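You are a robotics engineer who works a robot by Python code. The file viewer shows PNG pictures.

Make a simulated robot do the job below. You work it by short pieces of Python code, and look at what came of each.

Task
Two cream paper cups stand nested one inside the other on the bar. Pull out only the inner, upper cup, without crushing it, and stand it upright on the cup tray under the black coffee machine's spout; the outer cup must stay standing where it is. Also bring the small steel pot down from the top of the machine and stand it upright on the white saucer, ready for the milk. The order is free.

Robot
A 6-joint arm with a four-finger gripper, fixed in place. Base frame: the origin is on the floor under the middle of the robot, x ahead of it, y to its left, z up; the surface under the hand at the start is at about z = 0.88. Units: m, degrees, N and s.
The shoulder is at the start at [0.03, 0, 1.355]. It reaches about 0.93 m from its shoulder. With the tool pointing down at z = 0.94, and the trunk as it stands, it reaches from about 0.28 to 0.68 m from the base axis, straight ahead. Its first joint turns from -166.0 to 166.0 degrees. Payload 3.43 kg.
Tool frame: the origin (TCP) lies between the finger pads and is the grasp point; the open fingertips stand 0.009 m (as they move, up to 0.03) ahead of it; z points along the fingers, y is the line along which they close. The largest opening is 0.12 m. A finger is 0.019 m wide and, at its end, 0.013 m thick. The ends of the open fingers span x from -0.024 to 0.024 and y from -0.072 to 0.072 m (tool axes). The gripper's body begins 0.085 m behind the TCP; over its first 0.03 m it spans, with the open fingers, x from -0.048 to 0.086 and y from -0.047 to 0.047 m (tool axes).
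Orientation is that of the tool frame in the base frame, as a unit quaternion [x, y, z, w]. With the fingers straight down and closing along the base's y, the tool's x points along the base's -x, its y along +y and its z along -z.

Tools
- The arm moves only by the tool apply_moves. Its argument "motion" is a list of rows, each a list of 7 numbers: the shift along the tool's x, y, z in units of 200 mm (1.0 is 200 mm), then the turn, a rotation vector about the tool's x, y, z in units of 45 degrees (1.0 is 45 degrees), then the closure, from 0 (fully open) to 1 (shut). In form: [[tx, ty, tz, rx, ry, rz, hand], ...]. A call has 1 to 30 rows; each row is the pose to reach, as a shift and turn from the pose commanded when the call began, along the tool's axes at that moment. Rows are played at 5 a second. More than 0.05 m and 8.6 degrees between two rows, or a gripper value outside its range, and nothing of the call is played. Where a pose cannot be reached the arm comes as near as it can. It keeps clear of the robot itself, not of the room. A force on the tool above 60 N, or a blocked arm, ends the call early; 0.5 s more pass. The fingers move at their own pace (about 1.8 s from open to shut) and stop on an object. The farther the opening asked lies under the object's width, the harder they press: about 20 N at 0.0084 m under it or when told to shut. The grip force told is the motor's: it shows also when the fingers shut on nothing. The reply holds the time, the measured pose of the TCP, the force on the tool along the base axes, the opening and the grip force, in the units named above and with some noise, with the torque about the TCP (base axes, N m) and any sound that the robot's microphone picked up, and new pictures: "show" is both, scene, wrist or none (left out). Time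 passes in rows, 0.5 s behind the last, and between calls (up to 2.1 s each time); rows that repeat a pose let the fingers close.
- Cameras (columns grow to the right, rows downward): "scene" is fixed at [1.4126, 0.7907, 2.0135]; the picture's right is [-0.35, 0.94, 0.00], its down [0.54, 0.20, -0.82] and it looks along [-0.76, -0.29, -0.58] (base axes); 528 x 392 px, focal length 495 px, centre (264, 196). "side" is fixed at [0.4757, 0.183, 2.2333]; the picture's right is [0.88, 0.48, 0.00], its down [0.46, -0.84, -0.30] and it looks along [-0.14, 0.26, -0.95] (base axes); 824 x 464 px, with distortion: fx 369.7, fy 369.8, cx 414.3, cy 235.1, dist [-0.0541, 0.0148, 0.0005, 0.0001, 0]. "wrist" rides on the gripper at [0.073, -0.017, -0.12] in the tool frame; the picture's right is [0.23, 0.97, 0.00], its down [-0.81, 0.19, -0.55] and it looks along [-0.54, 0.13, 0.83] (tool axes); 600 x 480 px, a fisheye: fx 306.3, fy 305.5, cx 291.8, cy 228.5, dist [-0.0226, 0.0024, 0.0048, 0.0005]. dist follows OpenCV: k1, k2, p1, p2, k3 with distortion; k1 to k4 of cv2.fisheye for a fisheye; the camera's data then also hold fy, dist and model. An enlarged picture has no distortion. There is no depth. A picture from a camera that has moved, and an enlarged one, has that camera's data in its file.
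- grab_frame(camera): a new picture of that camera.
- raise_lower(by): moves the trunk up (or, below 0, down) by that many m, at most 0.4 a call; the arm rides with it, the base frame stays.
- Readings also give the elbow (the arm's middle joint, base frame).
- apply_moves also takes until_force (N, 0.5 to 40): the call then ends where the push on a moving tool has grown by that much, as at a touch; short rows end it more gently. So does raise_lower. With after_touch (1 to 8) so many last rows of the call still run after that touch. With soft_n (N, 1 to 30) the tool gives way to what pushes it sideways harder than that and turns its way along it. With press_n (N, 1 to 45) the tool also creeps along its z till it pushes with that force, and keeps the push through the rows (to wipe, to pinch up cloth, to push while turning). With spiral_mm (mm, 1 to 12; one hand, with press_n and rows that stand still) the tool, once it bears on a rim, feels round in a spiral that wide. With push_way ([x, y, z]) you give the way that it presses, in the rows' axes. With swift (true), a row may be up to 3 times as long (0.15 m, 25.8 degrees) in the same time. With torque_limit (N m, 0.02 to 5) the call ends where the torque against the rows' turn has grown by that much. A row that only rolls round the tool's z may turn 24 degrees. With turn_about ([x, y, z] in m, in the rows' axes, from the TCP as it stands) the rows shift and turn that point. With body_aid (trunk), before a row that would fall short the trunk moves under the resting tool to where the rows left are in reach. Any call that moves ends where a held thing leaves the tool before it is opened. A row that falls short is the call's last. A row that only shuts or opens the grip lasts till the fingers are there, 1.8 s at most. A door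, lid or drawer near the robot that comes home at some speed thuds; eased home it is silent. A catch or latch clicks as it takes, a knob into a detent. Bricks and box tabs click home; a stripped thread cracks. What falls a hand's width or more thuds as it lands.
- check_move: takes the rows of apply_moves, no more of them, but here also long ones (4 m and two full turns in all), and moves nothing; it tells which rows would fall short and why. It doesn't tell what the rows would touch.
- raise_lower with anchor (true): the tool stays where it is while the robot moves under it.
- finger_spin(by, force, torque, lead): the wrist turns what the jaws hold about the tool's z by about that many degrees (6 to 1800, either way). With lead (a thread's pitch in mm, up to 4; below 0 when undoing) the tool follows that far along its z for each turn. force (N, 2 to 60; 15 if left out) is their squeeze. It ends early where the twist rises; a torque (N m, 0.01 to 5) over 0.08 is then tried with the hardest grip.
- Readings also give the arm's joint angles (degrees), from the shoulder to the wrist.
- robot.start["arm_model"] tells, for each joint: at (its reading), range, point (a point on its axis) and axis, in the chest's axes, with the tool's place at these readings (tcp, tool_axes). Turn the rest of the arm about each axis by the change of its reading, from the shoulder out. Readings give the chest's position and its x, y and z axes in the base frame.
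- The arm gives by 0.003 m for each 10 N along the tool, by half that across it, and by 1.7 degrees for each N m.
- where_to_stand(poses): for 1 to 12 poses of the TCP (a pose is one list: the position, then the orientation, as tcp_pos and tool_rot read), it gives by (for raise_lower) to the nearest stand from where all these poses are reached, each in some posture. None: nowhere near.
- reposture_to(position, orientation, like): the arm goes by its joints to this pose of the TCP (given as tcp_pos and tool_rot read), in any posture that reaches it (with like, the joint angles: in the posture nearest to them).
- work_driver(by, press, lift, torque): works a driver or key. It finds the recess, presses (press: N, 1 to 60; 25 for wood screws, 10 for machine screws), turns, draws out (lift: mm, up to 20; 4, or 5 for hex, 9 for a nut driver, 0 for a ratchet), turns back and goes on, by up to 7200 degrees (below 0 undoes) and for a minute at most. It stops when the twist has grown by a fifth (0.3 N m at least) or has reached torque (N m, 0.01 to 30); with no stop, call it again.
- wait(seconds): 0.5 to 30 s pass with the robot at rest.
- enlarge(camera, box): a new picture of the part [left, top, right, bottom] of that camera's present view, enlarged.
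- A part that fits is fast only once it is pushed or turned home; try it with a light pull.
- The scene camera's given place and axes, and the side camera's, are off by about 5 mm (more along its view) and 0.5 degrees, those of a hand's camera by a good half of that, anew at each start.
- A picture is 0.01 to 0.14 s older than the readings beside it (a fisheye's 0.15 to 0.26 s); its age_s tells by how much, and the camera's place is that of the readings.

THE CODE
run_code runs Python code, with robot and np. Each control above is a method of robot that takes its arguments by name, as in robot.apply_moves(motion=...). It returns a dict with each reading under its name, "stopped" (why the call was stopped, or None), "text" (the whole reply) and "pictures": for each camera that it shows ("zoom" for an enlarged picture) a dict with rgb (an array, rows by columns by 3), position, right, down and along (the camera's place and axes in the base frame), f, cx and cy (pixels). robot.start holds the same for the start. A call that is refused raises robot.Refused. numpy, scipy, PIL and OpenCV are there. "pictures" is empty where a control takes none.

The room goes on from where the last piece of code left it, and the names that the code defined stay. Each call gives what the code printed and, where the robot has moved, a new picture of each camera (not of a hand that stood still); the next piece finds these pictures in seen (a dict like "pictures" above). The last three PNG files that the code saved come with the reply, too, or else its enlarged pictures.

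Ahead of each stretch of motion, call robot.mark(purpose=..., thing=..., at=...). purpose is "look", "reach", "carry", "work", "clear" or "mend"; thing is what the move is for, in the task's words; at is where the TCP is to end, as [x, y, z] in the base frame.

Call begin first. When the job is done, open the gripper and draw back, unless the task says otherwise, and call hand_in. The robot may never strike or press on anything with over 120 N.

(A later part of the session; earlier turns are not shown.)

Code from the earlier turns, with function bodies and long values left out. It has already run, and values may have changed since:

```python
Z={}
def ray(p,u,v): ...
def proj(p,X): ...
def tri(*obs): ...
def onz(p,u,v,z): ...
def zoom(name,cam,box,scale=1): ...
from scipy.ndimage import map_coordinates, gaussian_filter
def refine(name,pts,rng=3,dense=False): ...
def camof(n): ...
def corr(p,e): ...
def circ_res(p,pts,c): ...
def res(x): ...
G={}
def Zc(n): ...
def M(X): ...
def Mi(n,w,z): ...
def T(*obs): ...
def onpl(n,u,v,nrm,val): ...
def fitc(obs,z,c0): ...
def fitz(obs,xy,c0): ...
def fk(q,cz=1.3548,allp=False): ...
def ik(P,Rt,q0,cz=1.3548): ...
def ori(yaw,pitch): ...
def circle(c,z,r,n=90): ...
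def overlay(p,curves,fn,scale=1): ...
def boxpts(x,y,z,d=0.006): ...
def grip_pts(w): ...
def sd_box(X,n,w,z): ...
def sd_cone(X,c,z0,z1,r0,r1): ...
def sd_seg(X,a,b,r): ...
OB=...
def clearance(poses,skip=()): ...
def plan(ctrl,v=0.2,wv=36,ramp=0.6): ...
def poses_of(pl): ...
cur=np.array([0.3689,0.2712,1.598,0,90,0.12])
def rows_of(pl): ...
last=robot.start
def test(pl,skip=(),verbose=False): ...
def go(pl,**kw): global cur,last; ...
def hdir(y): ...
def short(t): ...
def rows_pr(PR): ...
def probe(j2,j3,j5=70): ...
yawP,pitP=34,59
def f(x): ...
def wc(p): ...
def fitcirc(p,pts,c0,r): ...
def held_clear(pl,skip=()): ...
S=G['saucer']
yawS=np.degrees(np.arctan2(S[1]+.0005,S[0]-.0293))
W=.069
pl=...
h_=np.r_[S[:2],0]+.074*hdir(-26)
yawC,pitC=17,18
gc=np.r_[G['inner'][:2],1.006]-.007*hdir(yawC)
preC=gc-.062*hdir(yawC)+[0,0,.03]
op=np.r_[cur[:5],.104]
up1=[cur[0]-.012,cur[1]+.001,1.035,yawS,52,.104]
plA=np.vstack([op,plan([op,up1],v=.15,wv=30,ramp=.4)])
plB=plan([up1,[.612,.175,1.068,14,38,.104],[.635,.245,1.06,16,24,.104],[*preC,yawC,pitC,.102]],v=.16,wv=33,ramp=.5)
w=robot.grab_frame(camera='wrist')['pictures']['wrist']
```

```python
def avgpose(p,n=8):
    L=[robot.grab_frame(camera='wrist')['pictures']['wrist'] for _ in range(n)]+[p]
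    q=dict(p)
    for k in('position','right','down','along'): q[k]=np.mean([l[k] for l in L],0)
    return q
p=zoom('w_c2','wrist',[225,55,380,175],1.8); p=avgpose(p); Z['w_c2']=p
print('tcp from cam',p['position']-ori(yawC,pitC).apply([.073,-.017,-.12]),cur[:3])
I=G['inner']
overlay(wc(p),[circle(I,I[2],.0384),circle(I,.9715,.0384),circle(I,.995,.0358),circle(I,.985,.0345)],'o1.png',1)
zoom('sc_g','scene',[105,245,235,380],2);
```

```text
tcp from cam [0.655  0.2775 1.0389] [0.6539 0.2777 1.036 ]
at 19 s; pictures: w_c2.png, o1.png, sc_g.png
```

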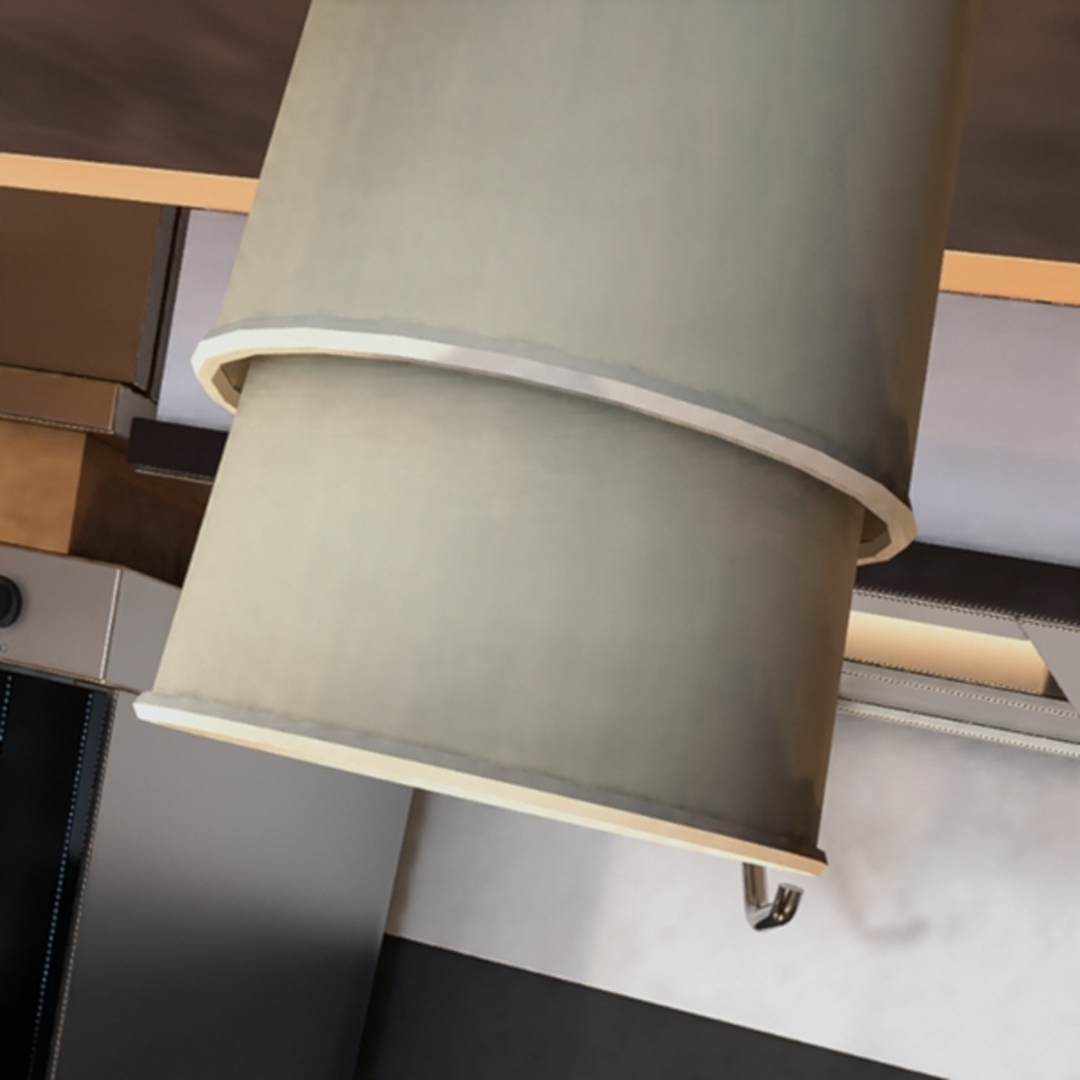

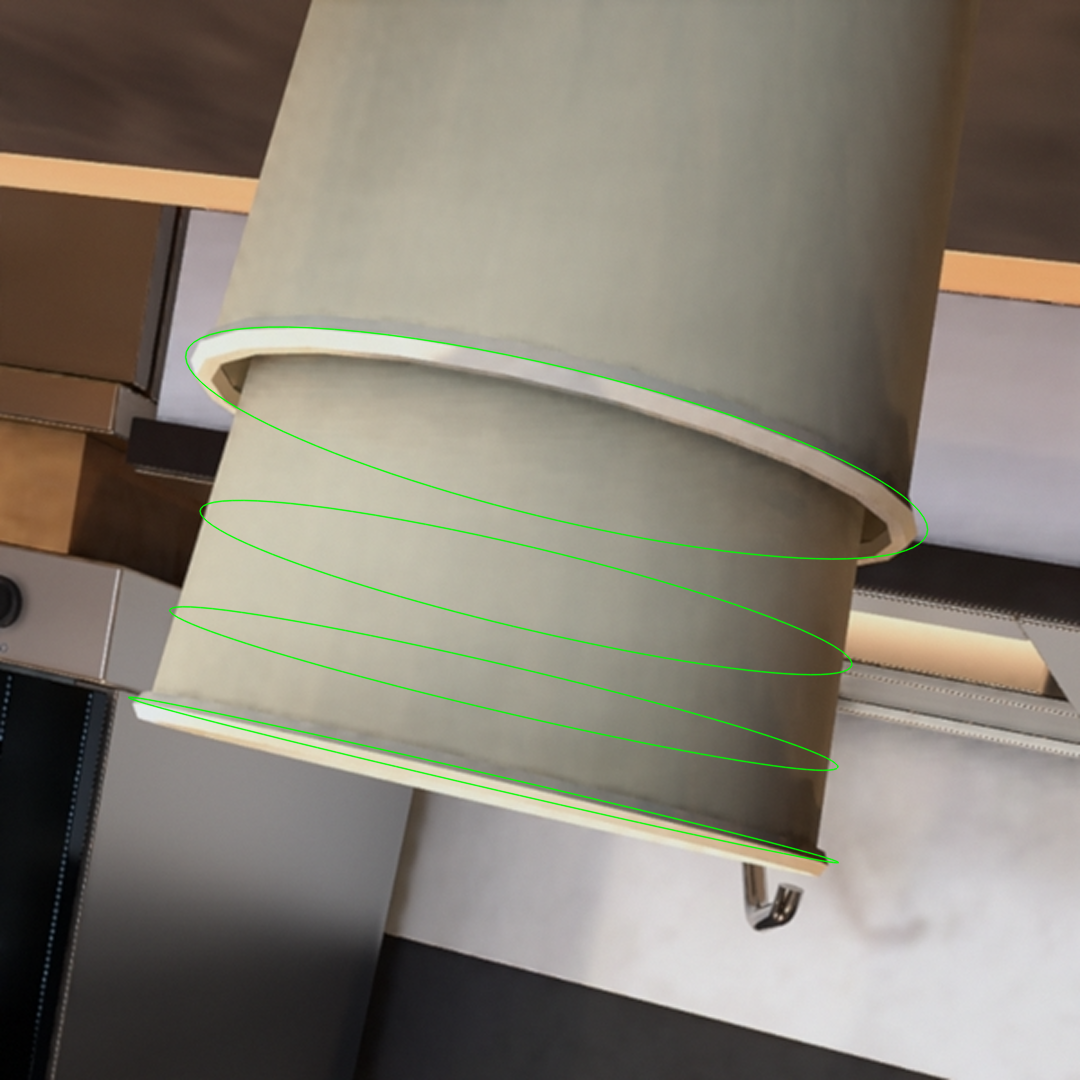

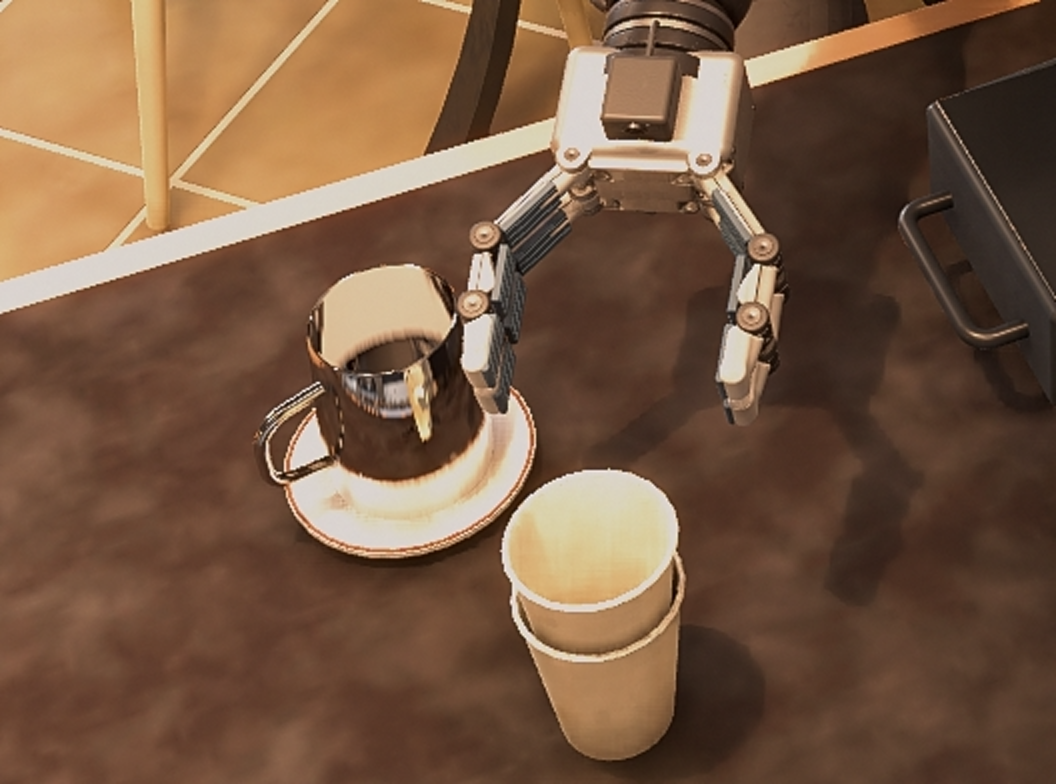

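```python
cur[2]+=.0018; cur[0]+=.0005
G['inner']=np.array([.7215,.2981,1.005,.038]); G['outer']=np.array([.7215,.2981,.9725,.038])
gc=np.r_[G['inner'][:2],1.0095]-.007*hdir(yawC)
pl=plan([cur,[*(gc-.025*hdir(yawC)+[0,0,.004]),yawC,pitC,.098],[*gc,yawC,pitC,.088]],v=.08,ramp=.5)
print(clearance(poses_of(pl)))
robot.mark(purpose="reach",thing="inner paper cup",at=[float(a) for a in gc])
go(np.vstack([pl,[*gc,yawC,pitC,.0745]]))
if last['gripper_force']<1.5 and last['stopped'] is None:
    go(np.array([[*gc,yawC,pitC,.0712]]))
zoom('sc_g','scene',[140,290,230,380],2);zoom('w_c3','wrist',[160,90,440,320],1.6);
```

```text
{'bar': (0.0597, 'body', 6), 'pot': (0.0375, 'knuckle', 2), 'outer': (0.0095, 'pad', 6), 'inner': (0.0068, 'pad', 6)}
t: 21.1
tcp_pos: [0.7146, 0.2967, 1.009]
tool_rot: [-0.119, 0.799, 0.086, 0.583]
force: [0.5, -0.3, 0.0]
torque: [-0.01, -0.01, -0.01]
width: 0.0741
gripper_force: 0.0
joint angles: [-26.4, 81.1, 0.0, 76.8, 11.7, -50.4, -4.6]
elbow: [0.3511, 0.1586, 1.3734]
joints allow a turn about the tool's z of: [170.0, -160.0]
trunk travel left (down, up): [-0.266, 0.174]
chest position: [-0.0007, -0.0005, 1.3548]
chest axes: [[1.0, 0.0, 0.0], [0.0, 1.0, 0.0], [0.0, 0.0, 1.0]]
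err [-0.0002  0.0006 -0.0005] [-0.0079 -0.2348 -0.113 ]
t: 21.7
tcp_pos: [0.7146, 0.2967, 1.009]
tool_rot: [-0.119, 0.799, 0.086, 0.583]
force: [-0.3, -0.4, 0.4]
mean force: [-0.32, 0.2, 0.04]
torque: [-0.01, -0.02, 0.04]
width: 0.0712
gripper_force: 0.1
joint angles: [-26.4, 81.1, 0.0, 76.8, 11.7, -50.4, -4.6]
elbow: [0.3511, 0.1586, 1.3734]
joints allow a turn about the tool's z of: [170.0, -160.0]
trunk travel left (down, up): [-0.266, 0.174]
chest position: [-0.0007, -0.0005, 1.3548]
chest axes: [[1.0, 0.0, 0.0], [0.0, 1.0, 0.0], [0.0, 0.0, 1.0]]
err [-0.0002  0.0006 -0.0005] [-0.0079 -0.2348 -0.113 ]
at 22 s; pictures: scene, wrist, side, sc_g.png, w_c3.png
```

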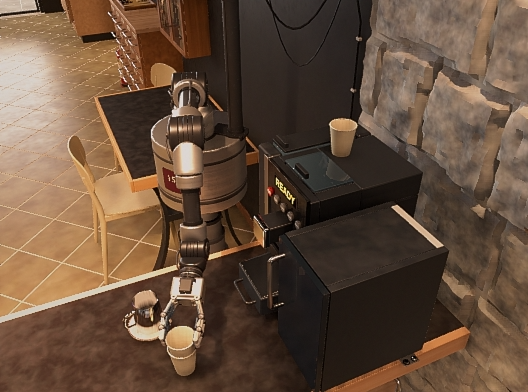

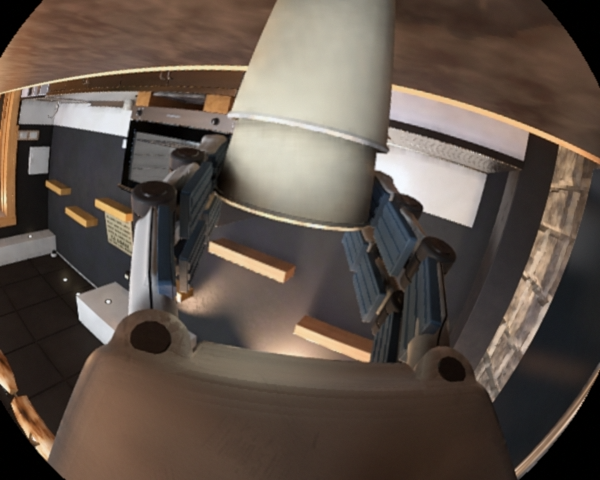

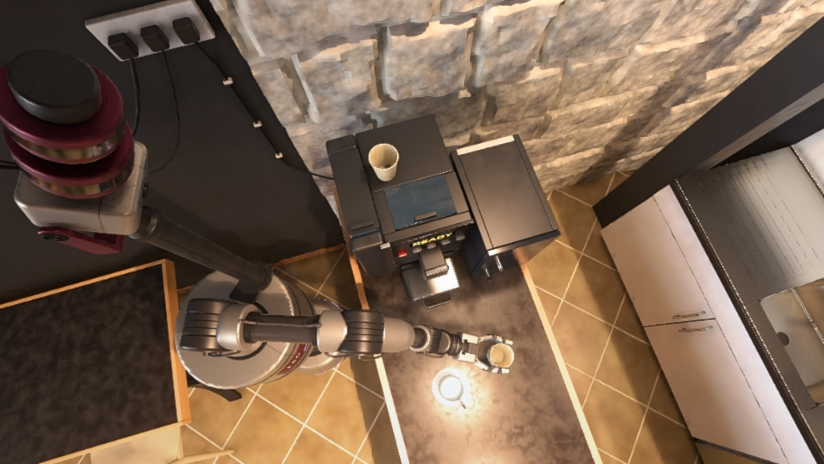

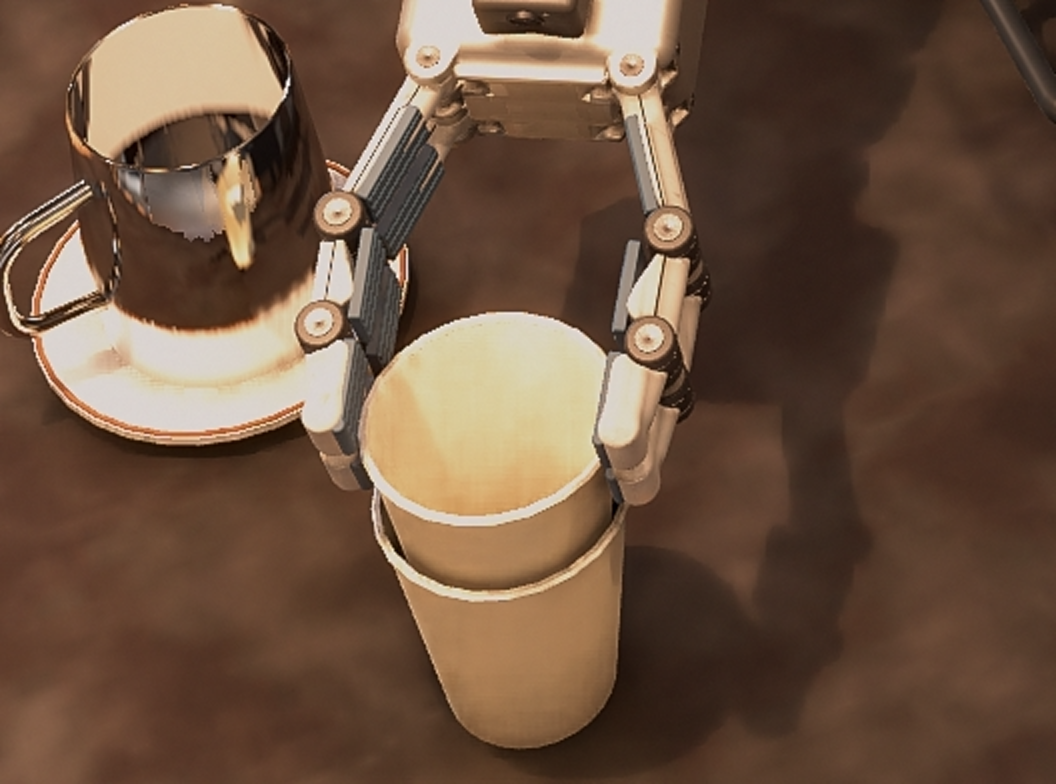

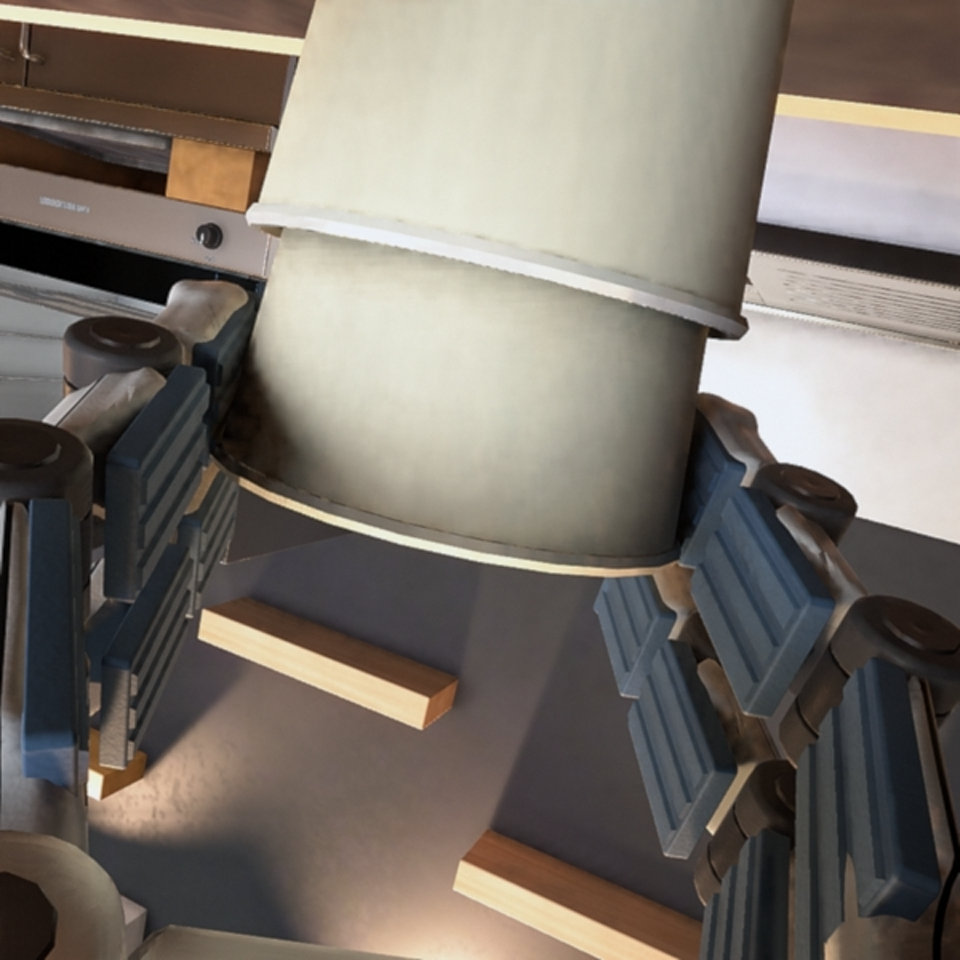

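```python
go(np.array([[*gc,yawC,pitC,.0681]]))
zoom('w_c3','wrist',[160,90,440,320],1.6);
```

```text
t: 22.3
tcp_pos: [0.7146, 0.2967, 1.009]
tool_rot: [-0.119, 0.799, 0.086, 0.583]
force: [1.5, -0.2, -0.4]
mean force: [-0.02, -0.11, 0.05]
torque: [-0.02, 0.01, 0.0]
width: 0.0697
gripper_force: 2.1
joint angles: [-26.4, 81.1, 0.0, 76.8, 11.7, -50.4, -4.6]
elbow: [0.3511, 0.1586, 1.3734]
joints allow a turn about the tool's z of: [170.0, -160.0]
trunk travel left (down, up): [-0.266, 0.174]
chest position: [-0.0007, -0.0005, 1.3548]
chest axes: [[1.0, 0.0, 0.0], [0.0, 1.0, 0.0], [0.0, 0.0, 1.0]]
err [-0.0002  0.0006 -0.0005] [-0.0079 -0.2348 -0.113 ]
at 22 s; pictures: scene, wrist, side, w_c3.png
```

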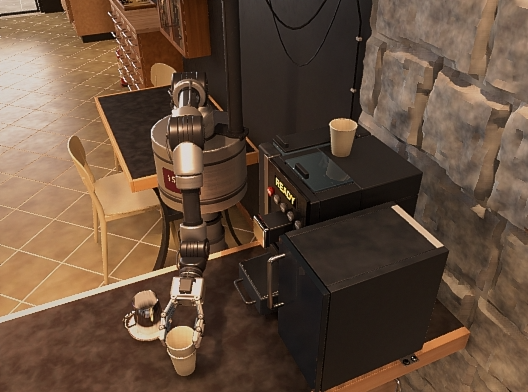

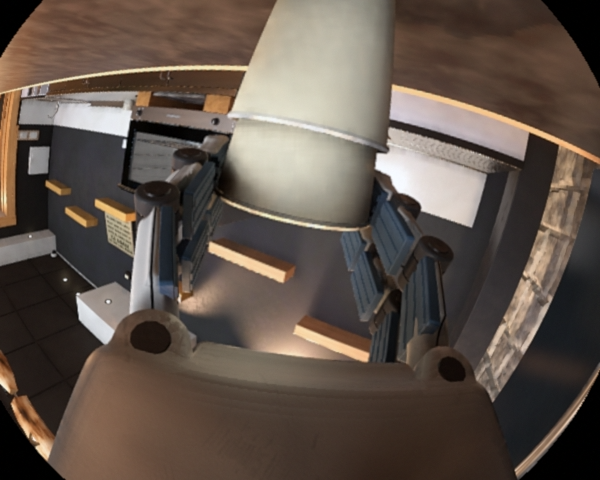

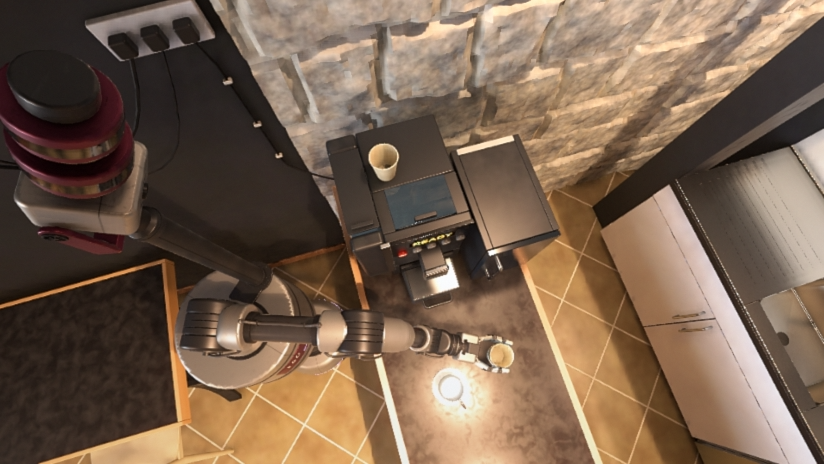

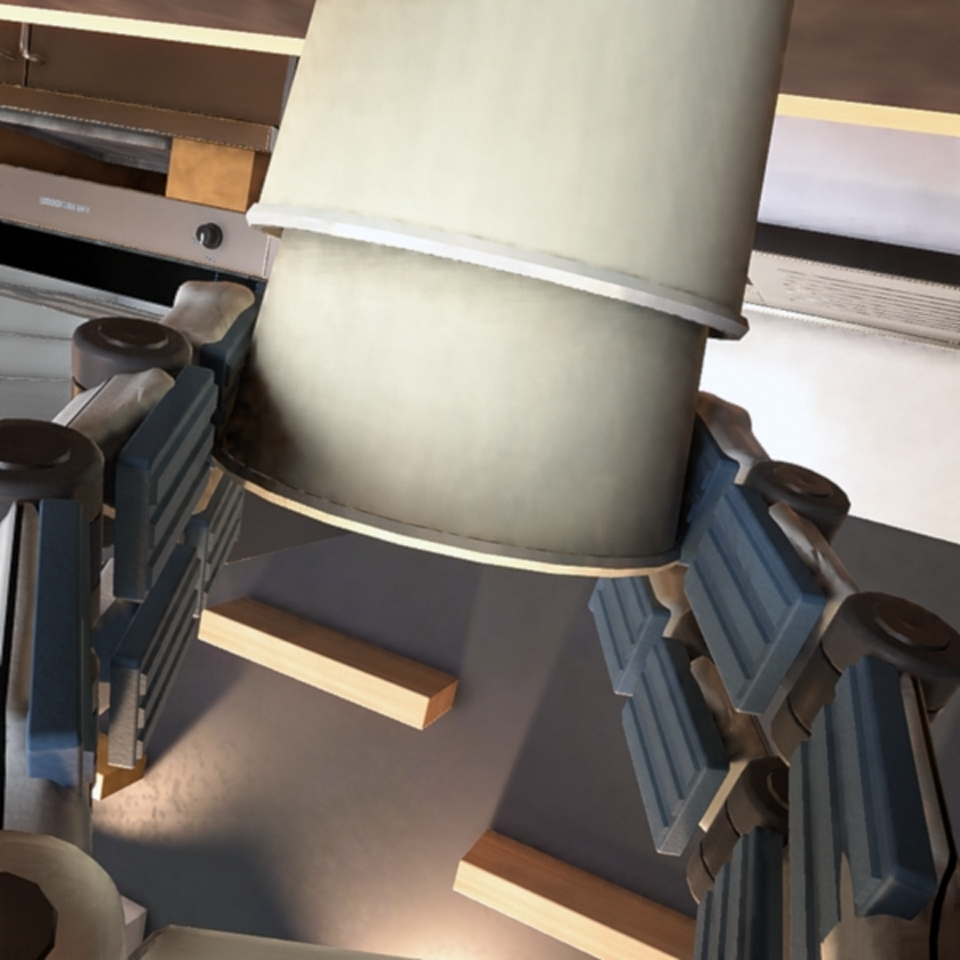

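```python
WC=.0681
robot.mark(purpose="work",thing="inner paper cup",at=[float(a) for a in gc+[0,0,.08]])
go(plan([cur,[*(gc+[0,0,.028]),yawC,pitC,WC]],v=.035,ramp=.4))
zoom('sc_g','scene',[140,290,230,380],2);zoom('w_c3','wrist',[160,40,440,320],1.6);
```

```text
t: 23.9
tcp_pos: [0.7161, 0.2963, 1.0359]
tool_rot: [-0.119, 0.799, 0.086, 0.583]
force: [-0.4, 0.6, -0.5]
torque: [0.03, 0.02, -0.06]
width: 0.0697
gripper_force: 1.8
joint angles: [-26.3, 76.8, 0.0, 80.5, 11.8, -49.8, -4.8]
elbow: [0.3477, 0.1552, 1.4007]
joints allow a turn about the tool's z of: [170.0, -160.0]
trunk travel left (down, up): [-0.266, 0.174]
chest position: [-0.0008, -0.0006, 1.3548]
chest axes: [[1.0, 0.0, 0.0001], [0.0, 1.0, 0.0001], [-0.0001, -0.0001, 1.0]]
err [ 0.0013  0.0002 -0.0016] [-0.0079 -0.2348 -0.113 ]
at 24 s; pictures: scene, wrist, side, sc_g.png, w_c3.png
```

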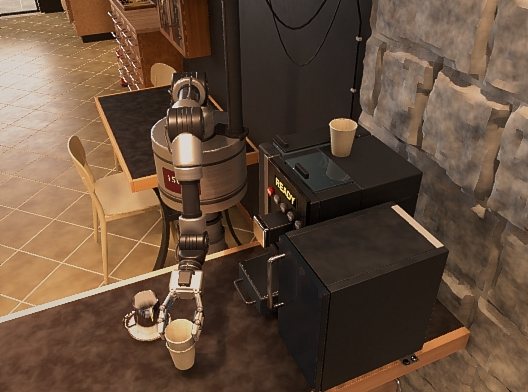

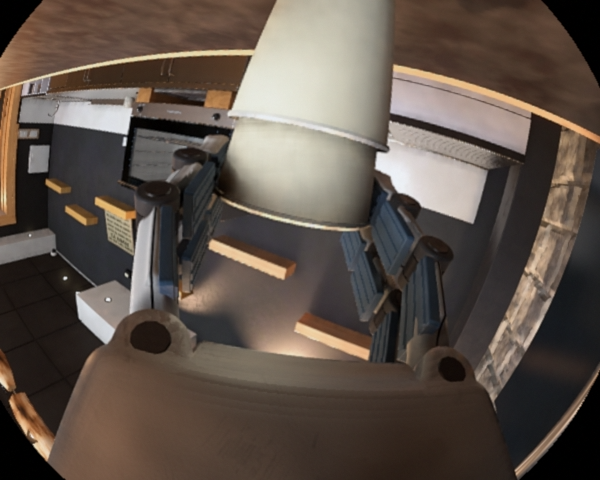

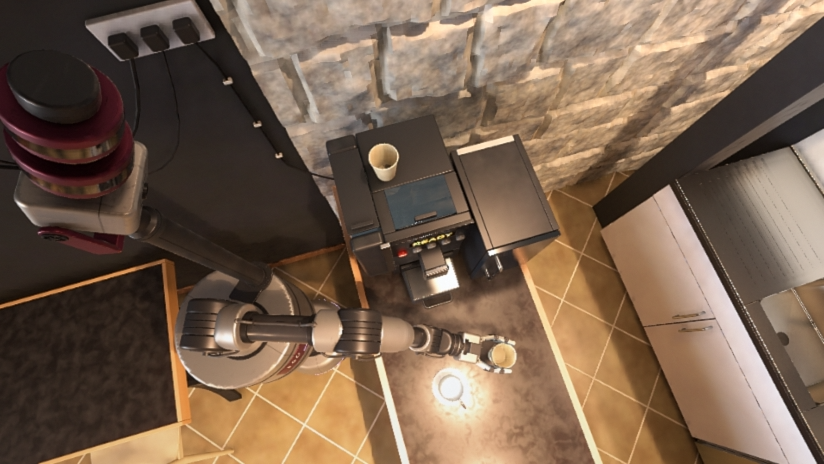

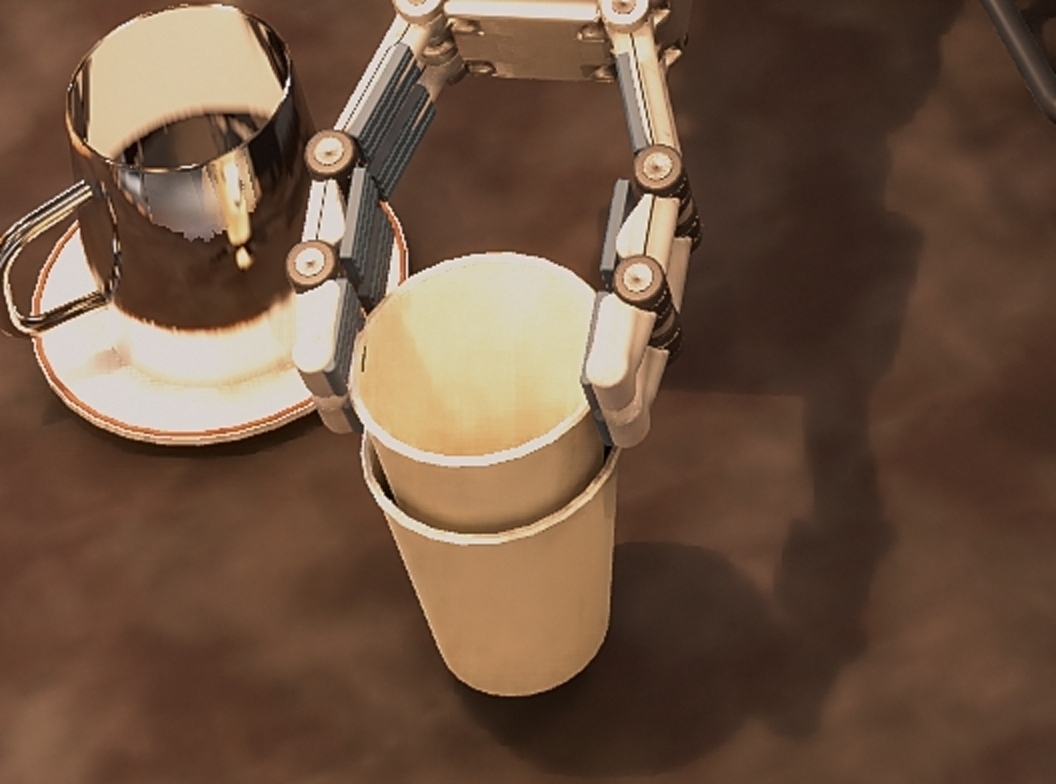

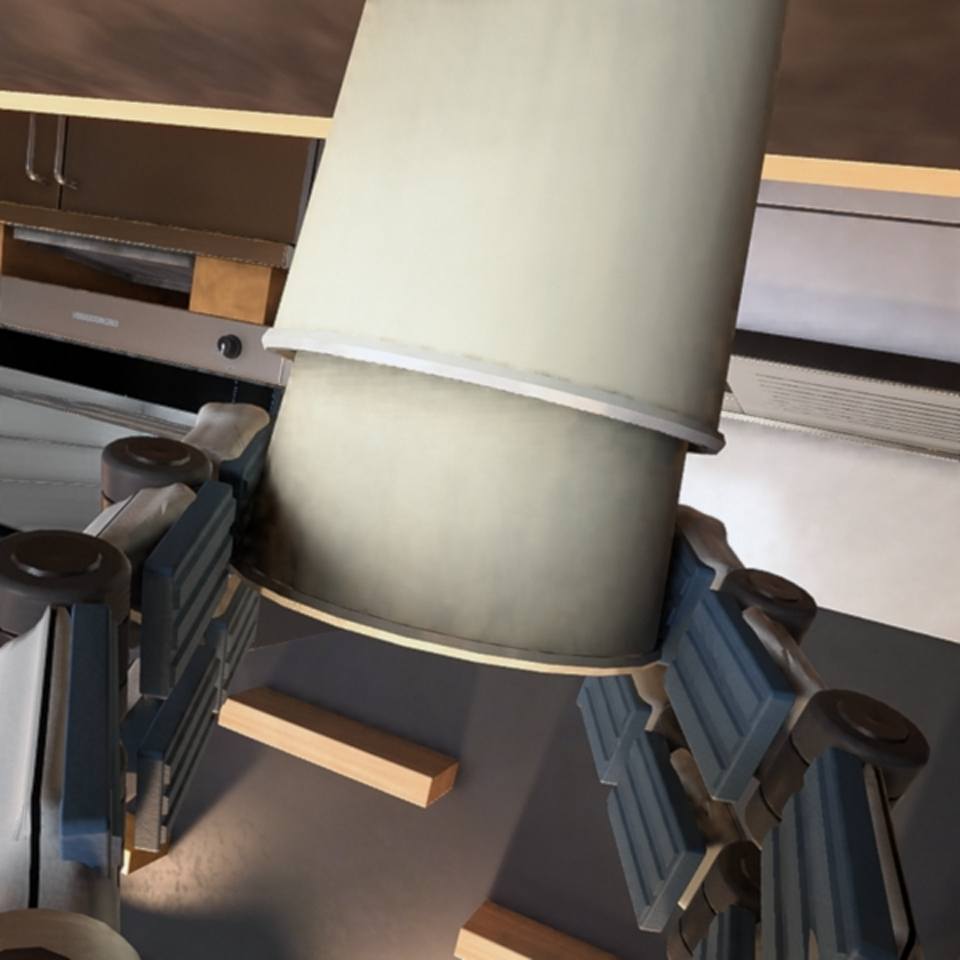

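```python
zoom('w_c4','wrist',[160,90,440,320],1.6);zoom('w_l','wrist',[185,95,285,215],1.4);zoom('w_r','wrist',[330,125,430,245],1.4);
```

```text
at 24 s; pictures: w_c4.png, w_l.png, w_r.png
```

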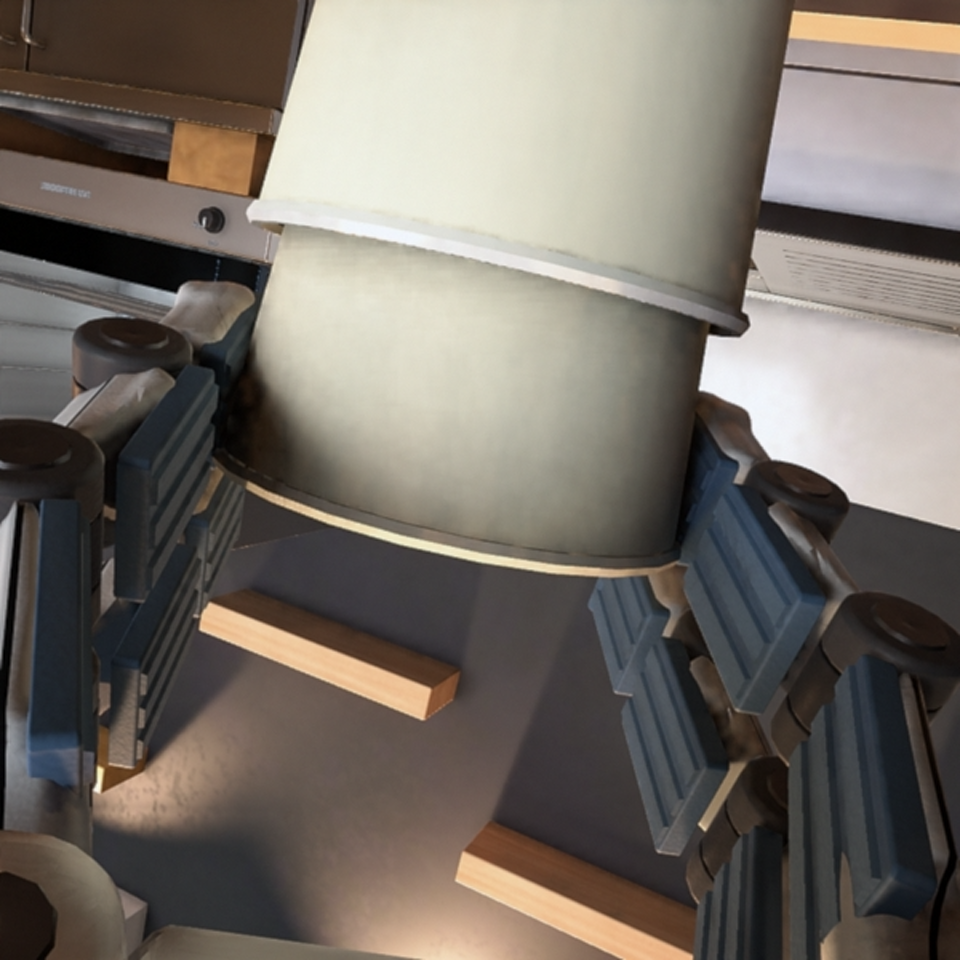

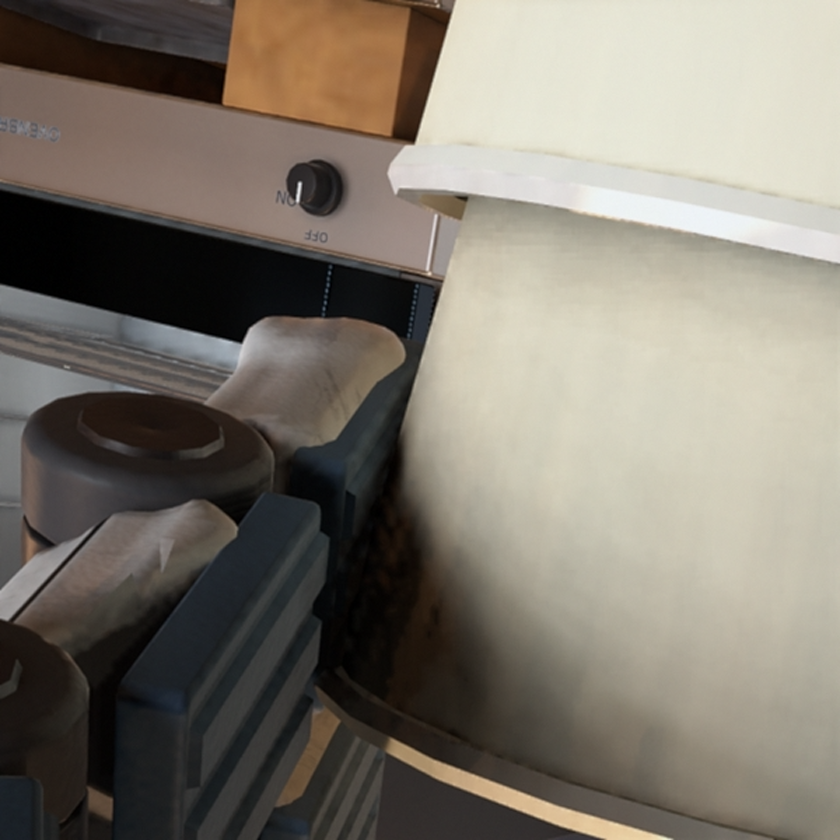

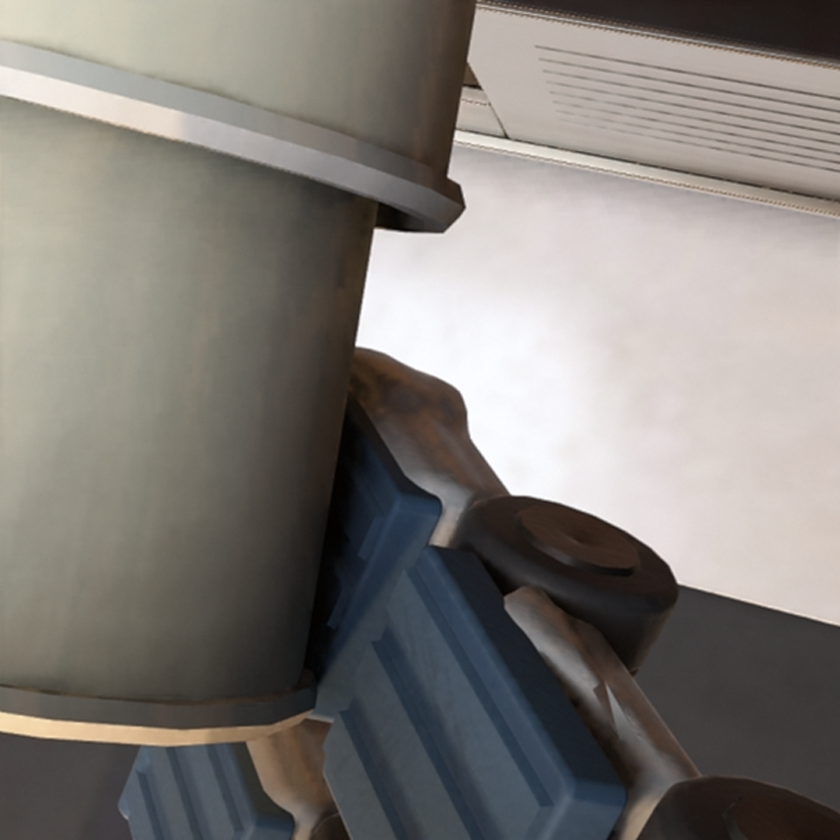

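```python
def rimpos(name):
    g=gaussian_filter(Z[name]['rgb'].astype(float).mean(2),1.0); out=[]
    for col,(a,b) in [(400,(150,300)),(600,(200,345)),(400,(500,570)),(560,(545,600))]:
        v=g[a:b,col-3:col+4].mean(1); d=np.gradient(v); i=np.argmin(d); 
        i=min(max(i,1),len(d)-2); out.append(round(a+i+.5*(d[i-1]-d[i+1])/(d[i-1]-2*d[i]+d[i+1]),1))
    return out
print(rimpos('w_c4'))
robot.mark(purpose="work",thing="inner paper cup, to free it from the outer cup",at=[float(a) for a in gc+[0,0,.006]])
go(plan([cur,[*(gc+[0,0,.006]),yawC,pitC,WC]],v=.05,ramp=.3))
zoom('w_c5','wrist',[160,90,440,320],1.6);print(rimpos('w_c5'))
last=robot.wait(seconds=1.5);print(last['text'])
zoom('w_c6','wrist',[160,90,440,320],1.6);print(rimpos('w_c6'))
zoom('sc_g','scene',[140,290,230,380],2);
```

```text
[np.float64(242.7), np.float64(289.5), np.float64(544.4), np.float64(573.7)]
t: 25.0
tcp_pos: [0.7145, 0.2974, 1.0157]
tool_rot: [-0.119, 0.799, 0.086, 0.583]
force: [-0.1, 0.9, 0.4]
torque: [0.02, 0.0, -0.01]
width: 0.0697
gripper_force: 2.5
joint angles: [-26.3, 80.1, 0.0, 77.7, 11.7, -50.4, -4.6]
elbow: [0.3461, 0.1577, 1.3767]
joints allow a turn about the tool's z of: [170.0, -160.0]
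trunk travel left (down, up): [-0.266, 0.174]
chest position: [-0.0007, -0.0005, 1.3548]
chest axes: [[1.0, 0.0, 0.0], [0.0, 1.0, 0.0], [0.0, 0.0, 1.0]]
err [-0.0003  0.0013  0.0002] [-0.0079 -0.2348 -0.113 ]
[np.float64(239.9), np.float64(286.9), np.float64(544.4), np.float64(573.7)]
t: 26.5
tcp_pos: [0.7143, 0.2973, 1.0155]
tool_rot: [-0.119, 0.799, 0.086, 0.583]
force: [0.3, 0.4, -1.1]
mean force: [-0.08, 0.04, -0.4]
torque: [0.0, 0.0, 0.0]
width: 0.0697
gripper_force: 2.2
joint angles: [-26.3, 80.0, 0.0, 77.8, 11.7, -50.4, -4.6]
elbow: [0.3478, 0.1587, 1.3813]
trunk travel left (down, up): [-0.266, 0.174]
chest position: [-0.0007, -0.0005, 1.3548]
chest axes: [[1.0, 0.0, 0.0], [0.0, 1.0, 0.0], [0.0, 0.0, 1.0]]
[np.float64(235.8), np.float64(282.4), np.float64(544.4), np.float64(573.7)]
at 26 s; pictures: scene, wrist, side, w_c5.png, w_c6.png, sc_g.png
```

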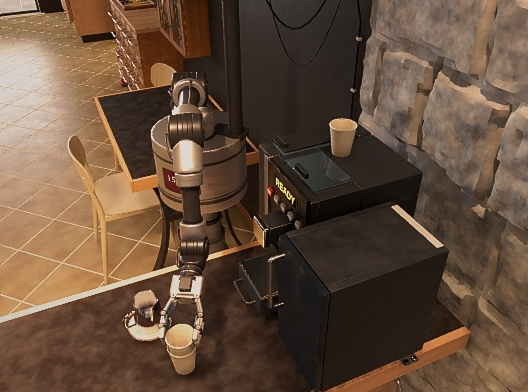

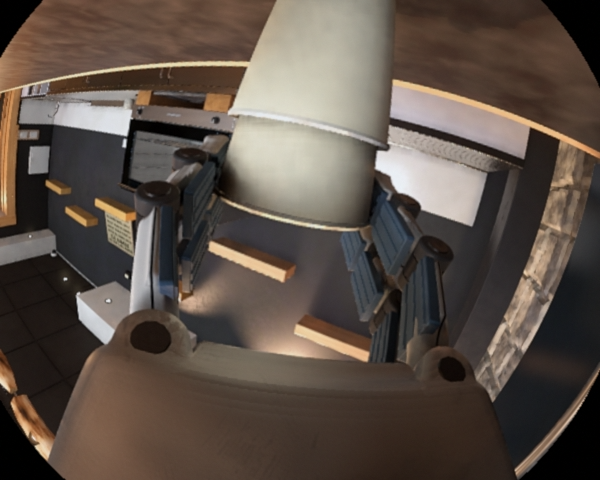

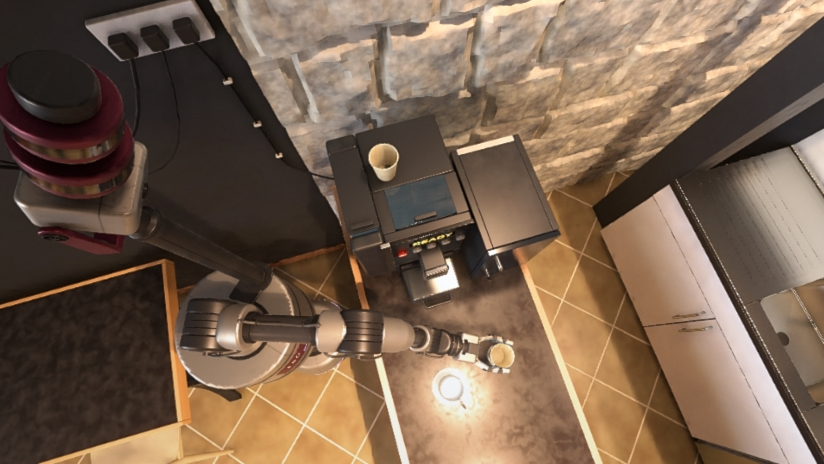

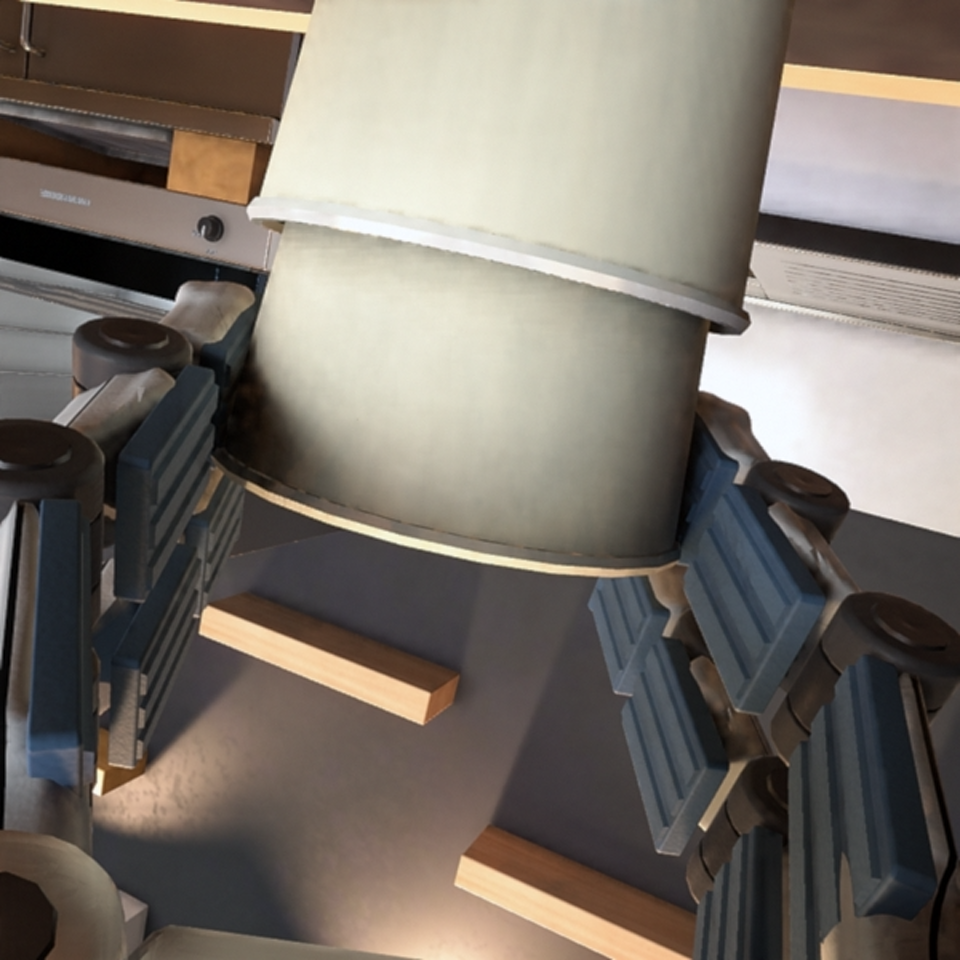

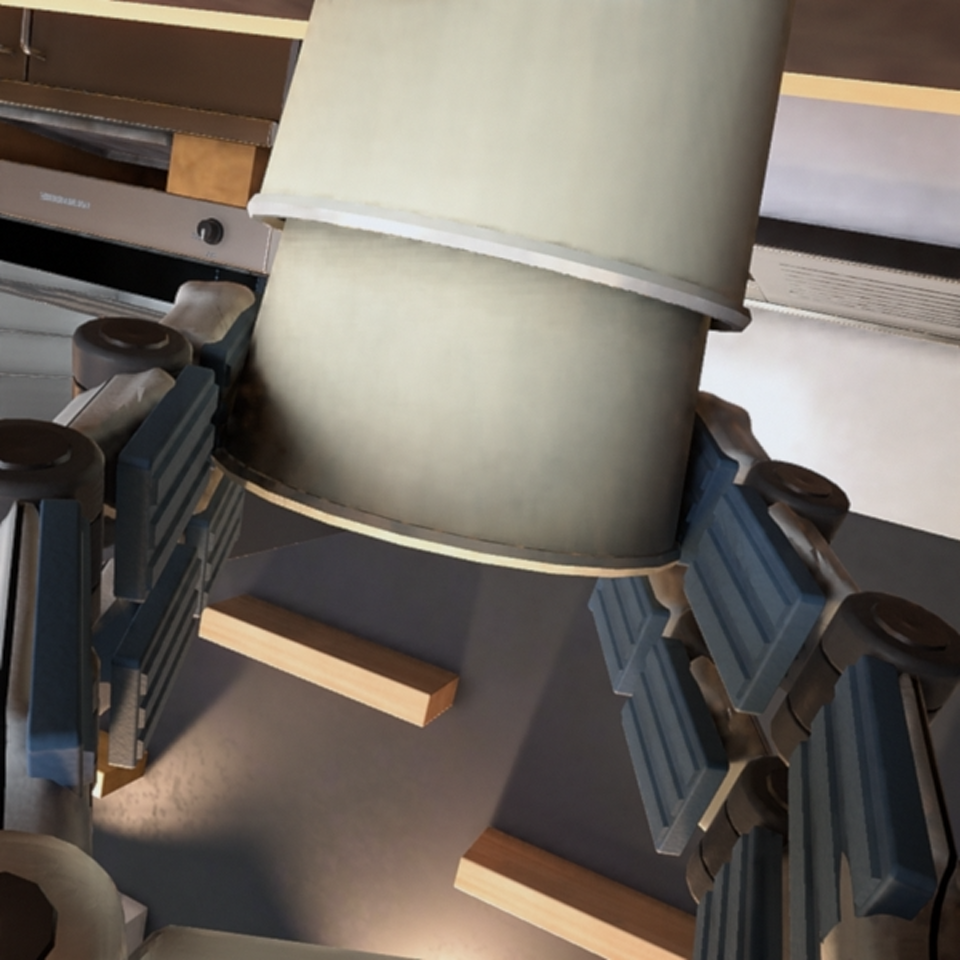

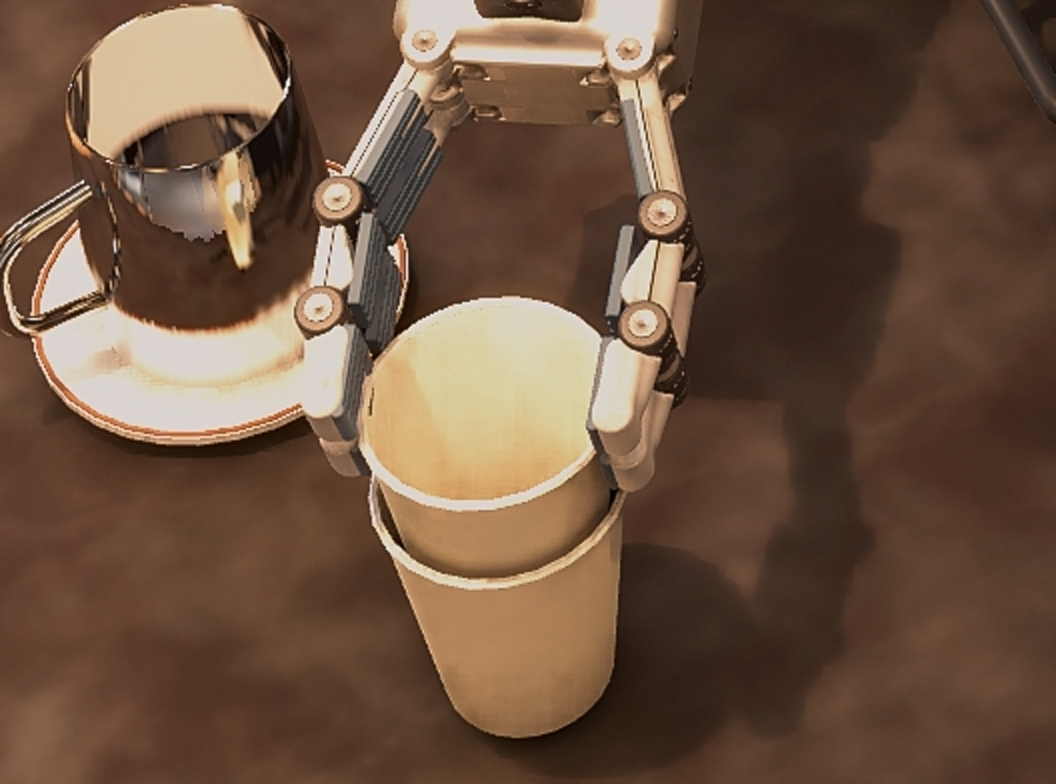

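```python
def rimpos(name):
    g=gaussian_filter(Z[name]['rgb'].astype(float).mean(2),1.0); out=[]
    for col,(a,b) in [(400,(5,300)),(600,(5,345)),(400,(500,570)),(560,(545,600))]:
        v=g[a:b,col-3:col+4].mean(1); d=np.gradient(v); i=np.argmin(d); 
        i=min(max(i,1),len(d)-2); out.append(round(float(a+i+.5*(d[i-1]-d[i+1])/(d[i-1]-2*d[i]+d[i+1])),1))
    return out
prev=282.4
for i in range(5):
    last=robot.wait(seconds=3)
    zoom('w_c6','wrist',[160,90,440,320],1.6);r=rimpos('w_c6');print(last['t'],r,[l for l in last['text'].split('\n') if 'sound' in l or 'hear' in l])
    if r[1]<247 or abs(prev-r[1])<2: break
    prev=r[1]
zoom('sc_g','scene',[140,290,230,380],2);
```

```text
29.5 [227.3, 274.4, 544.4, 573.7] []
32.5 [218.7, 265.5, 544.4, 573.7] []
35.5 [210.5, 257.6, 544.4, 573.7] []
38.5 [203.7, 250.4, 544.4, 573.7] []
41.5 [199.2, 245.9, 544.4, 573.7] []
at 41 s; pictures: scene, wrist, side, w_c6.png, sc_g.png
```

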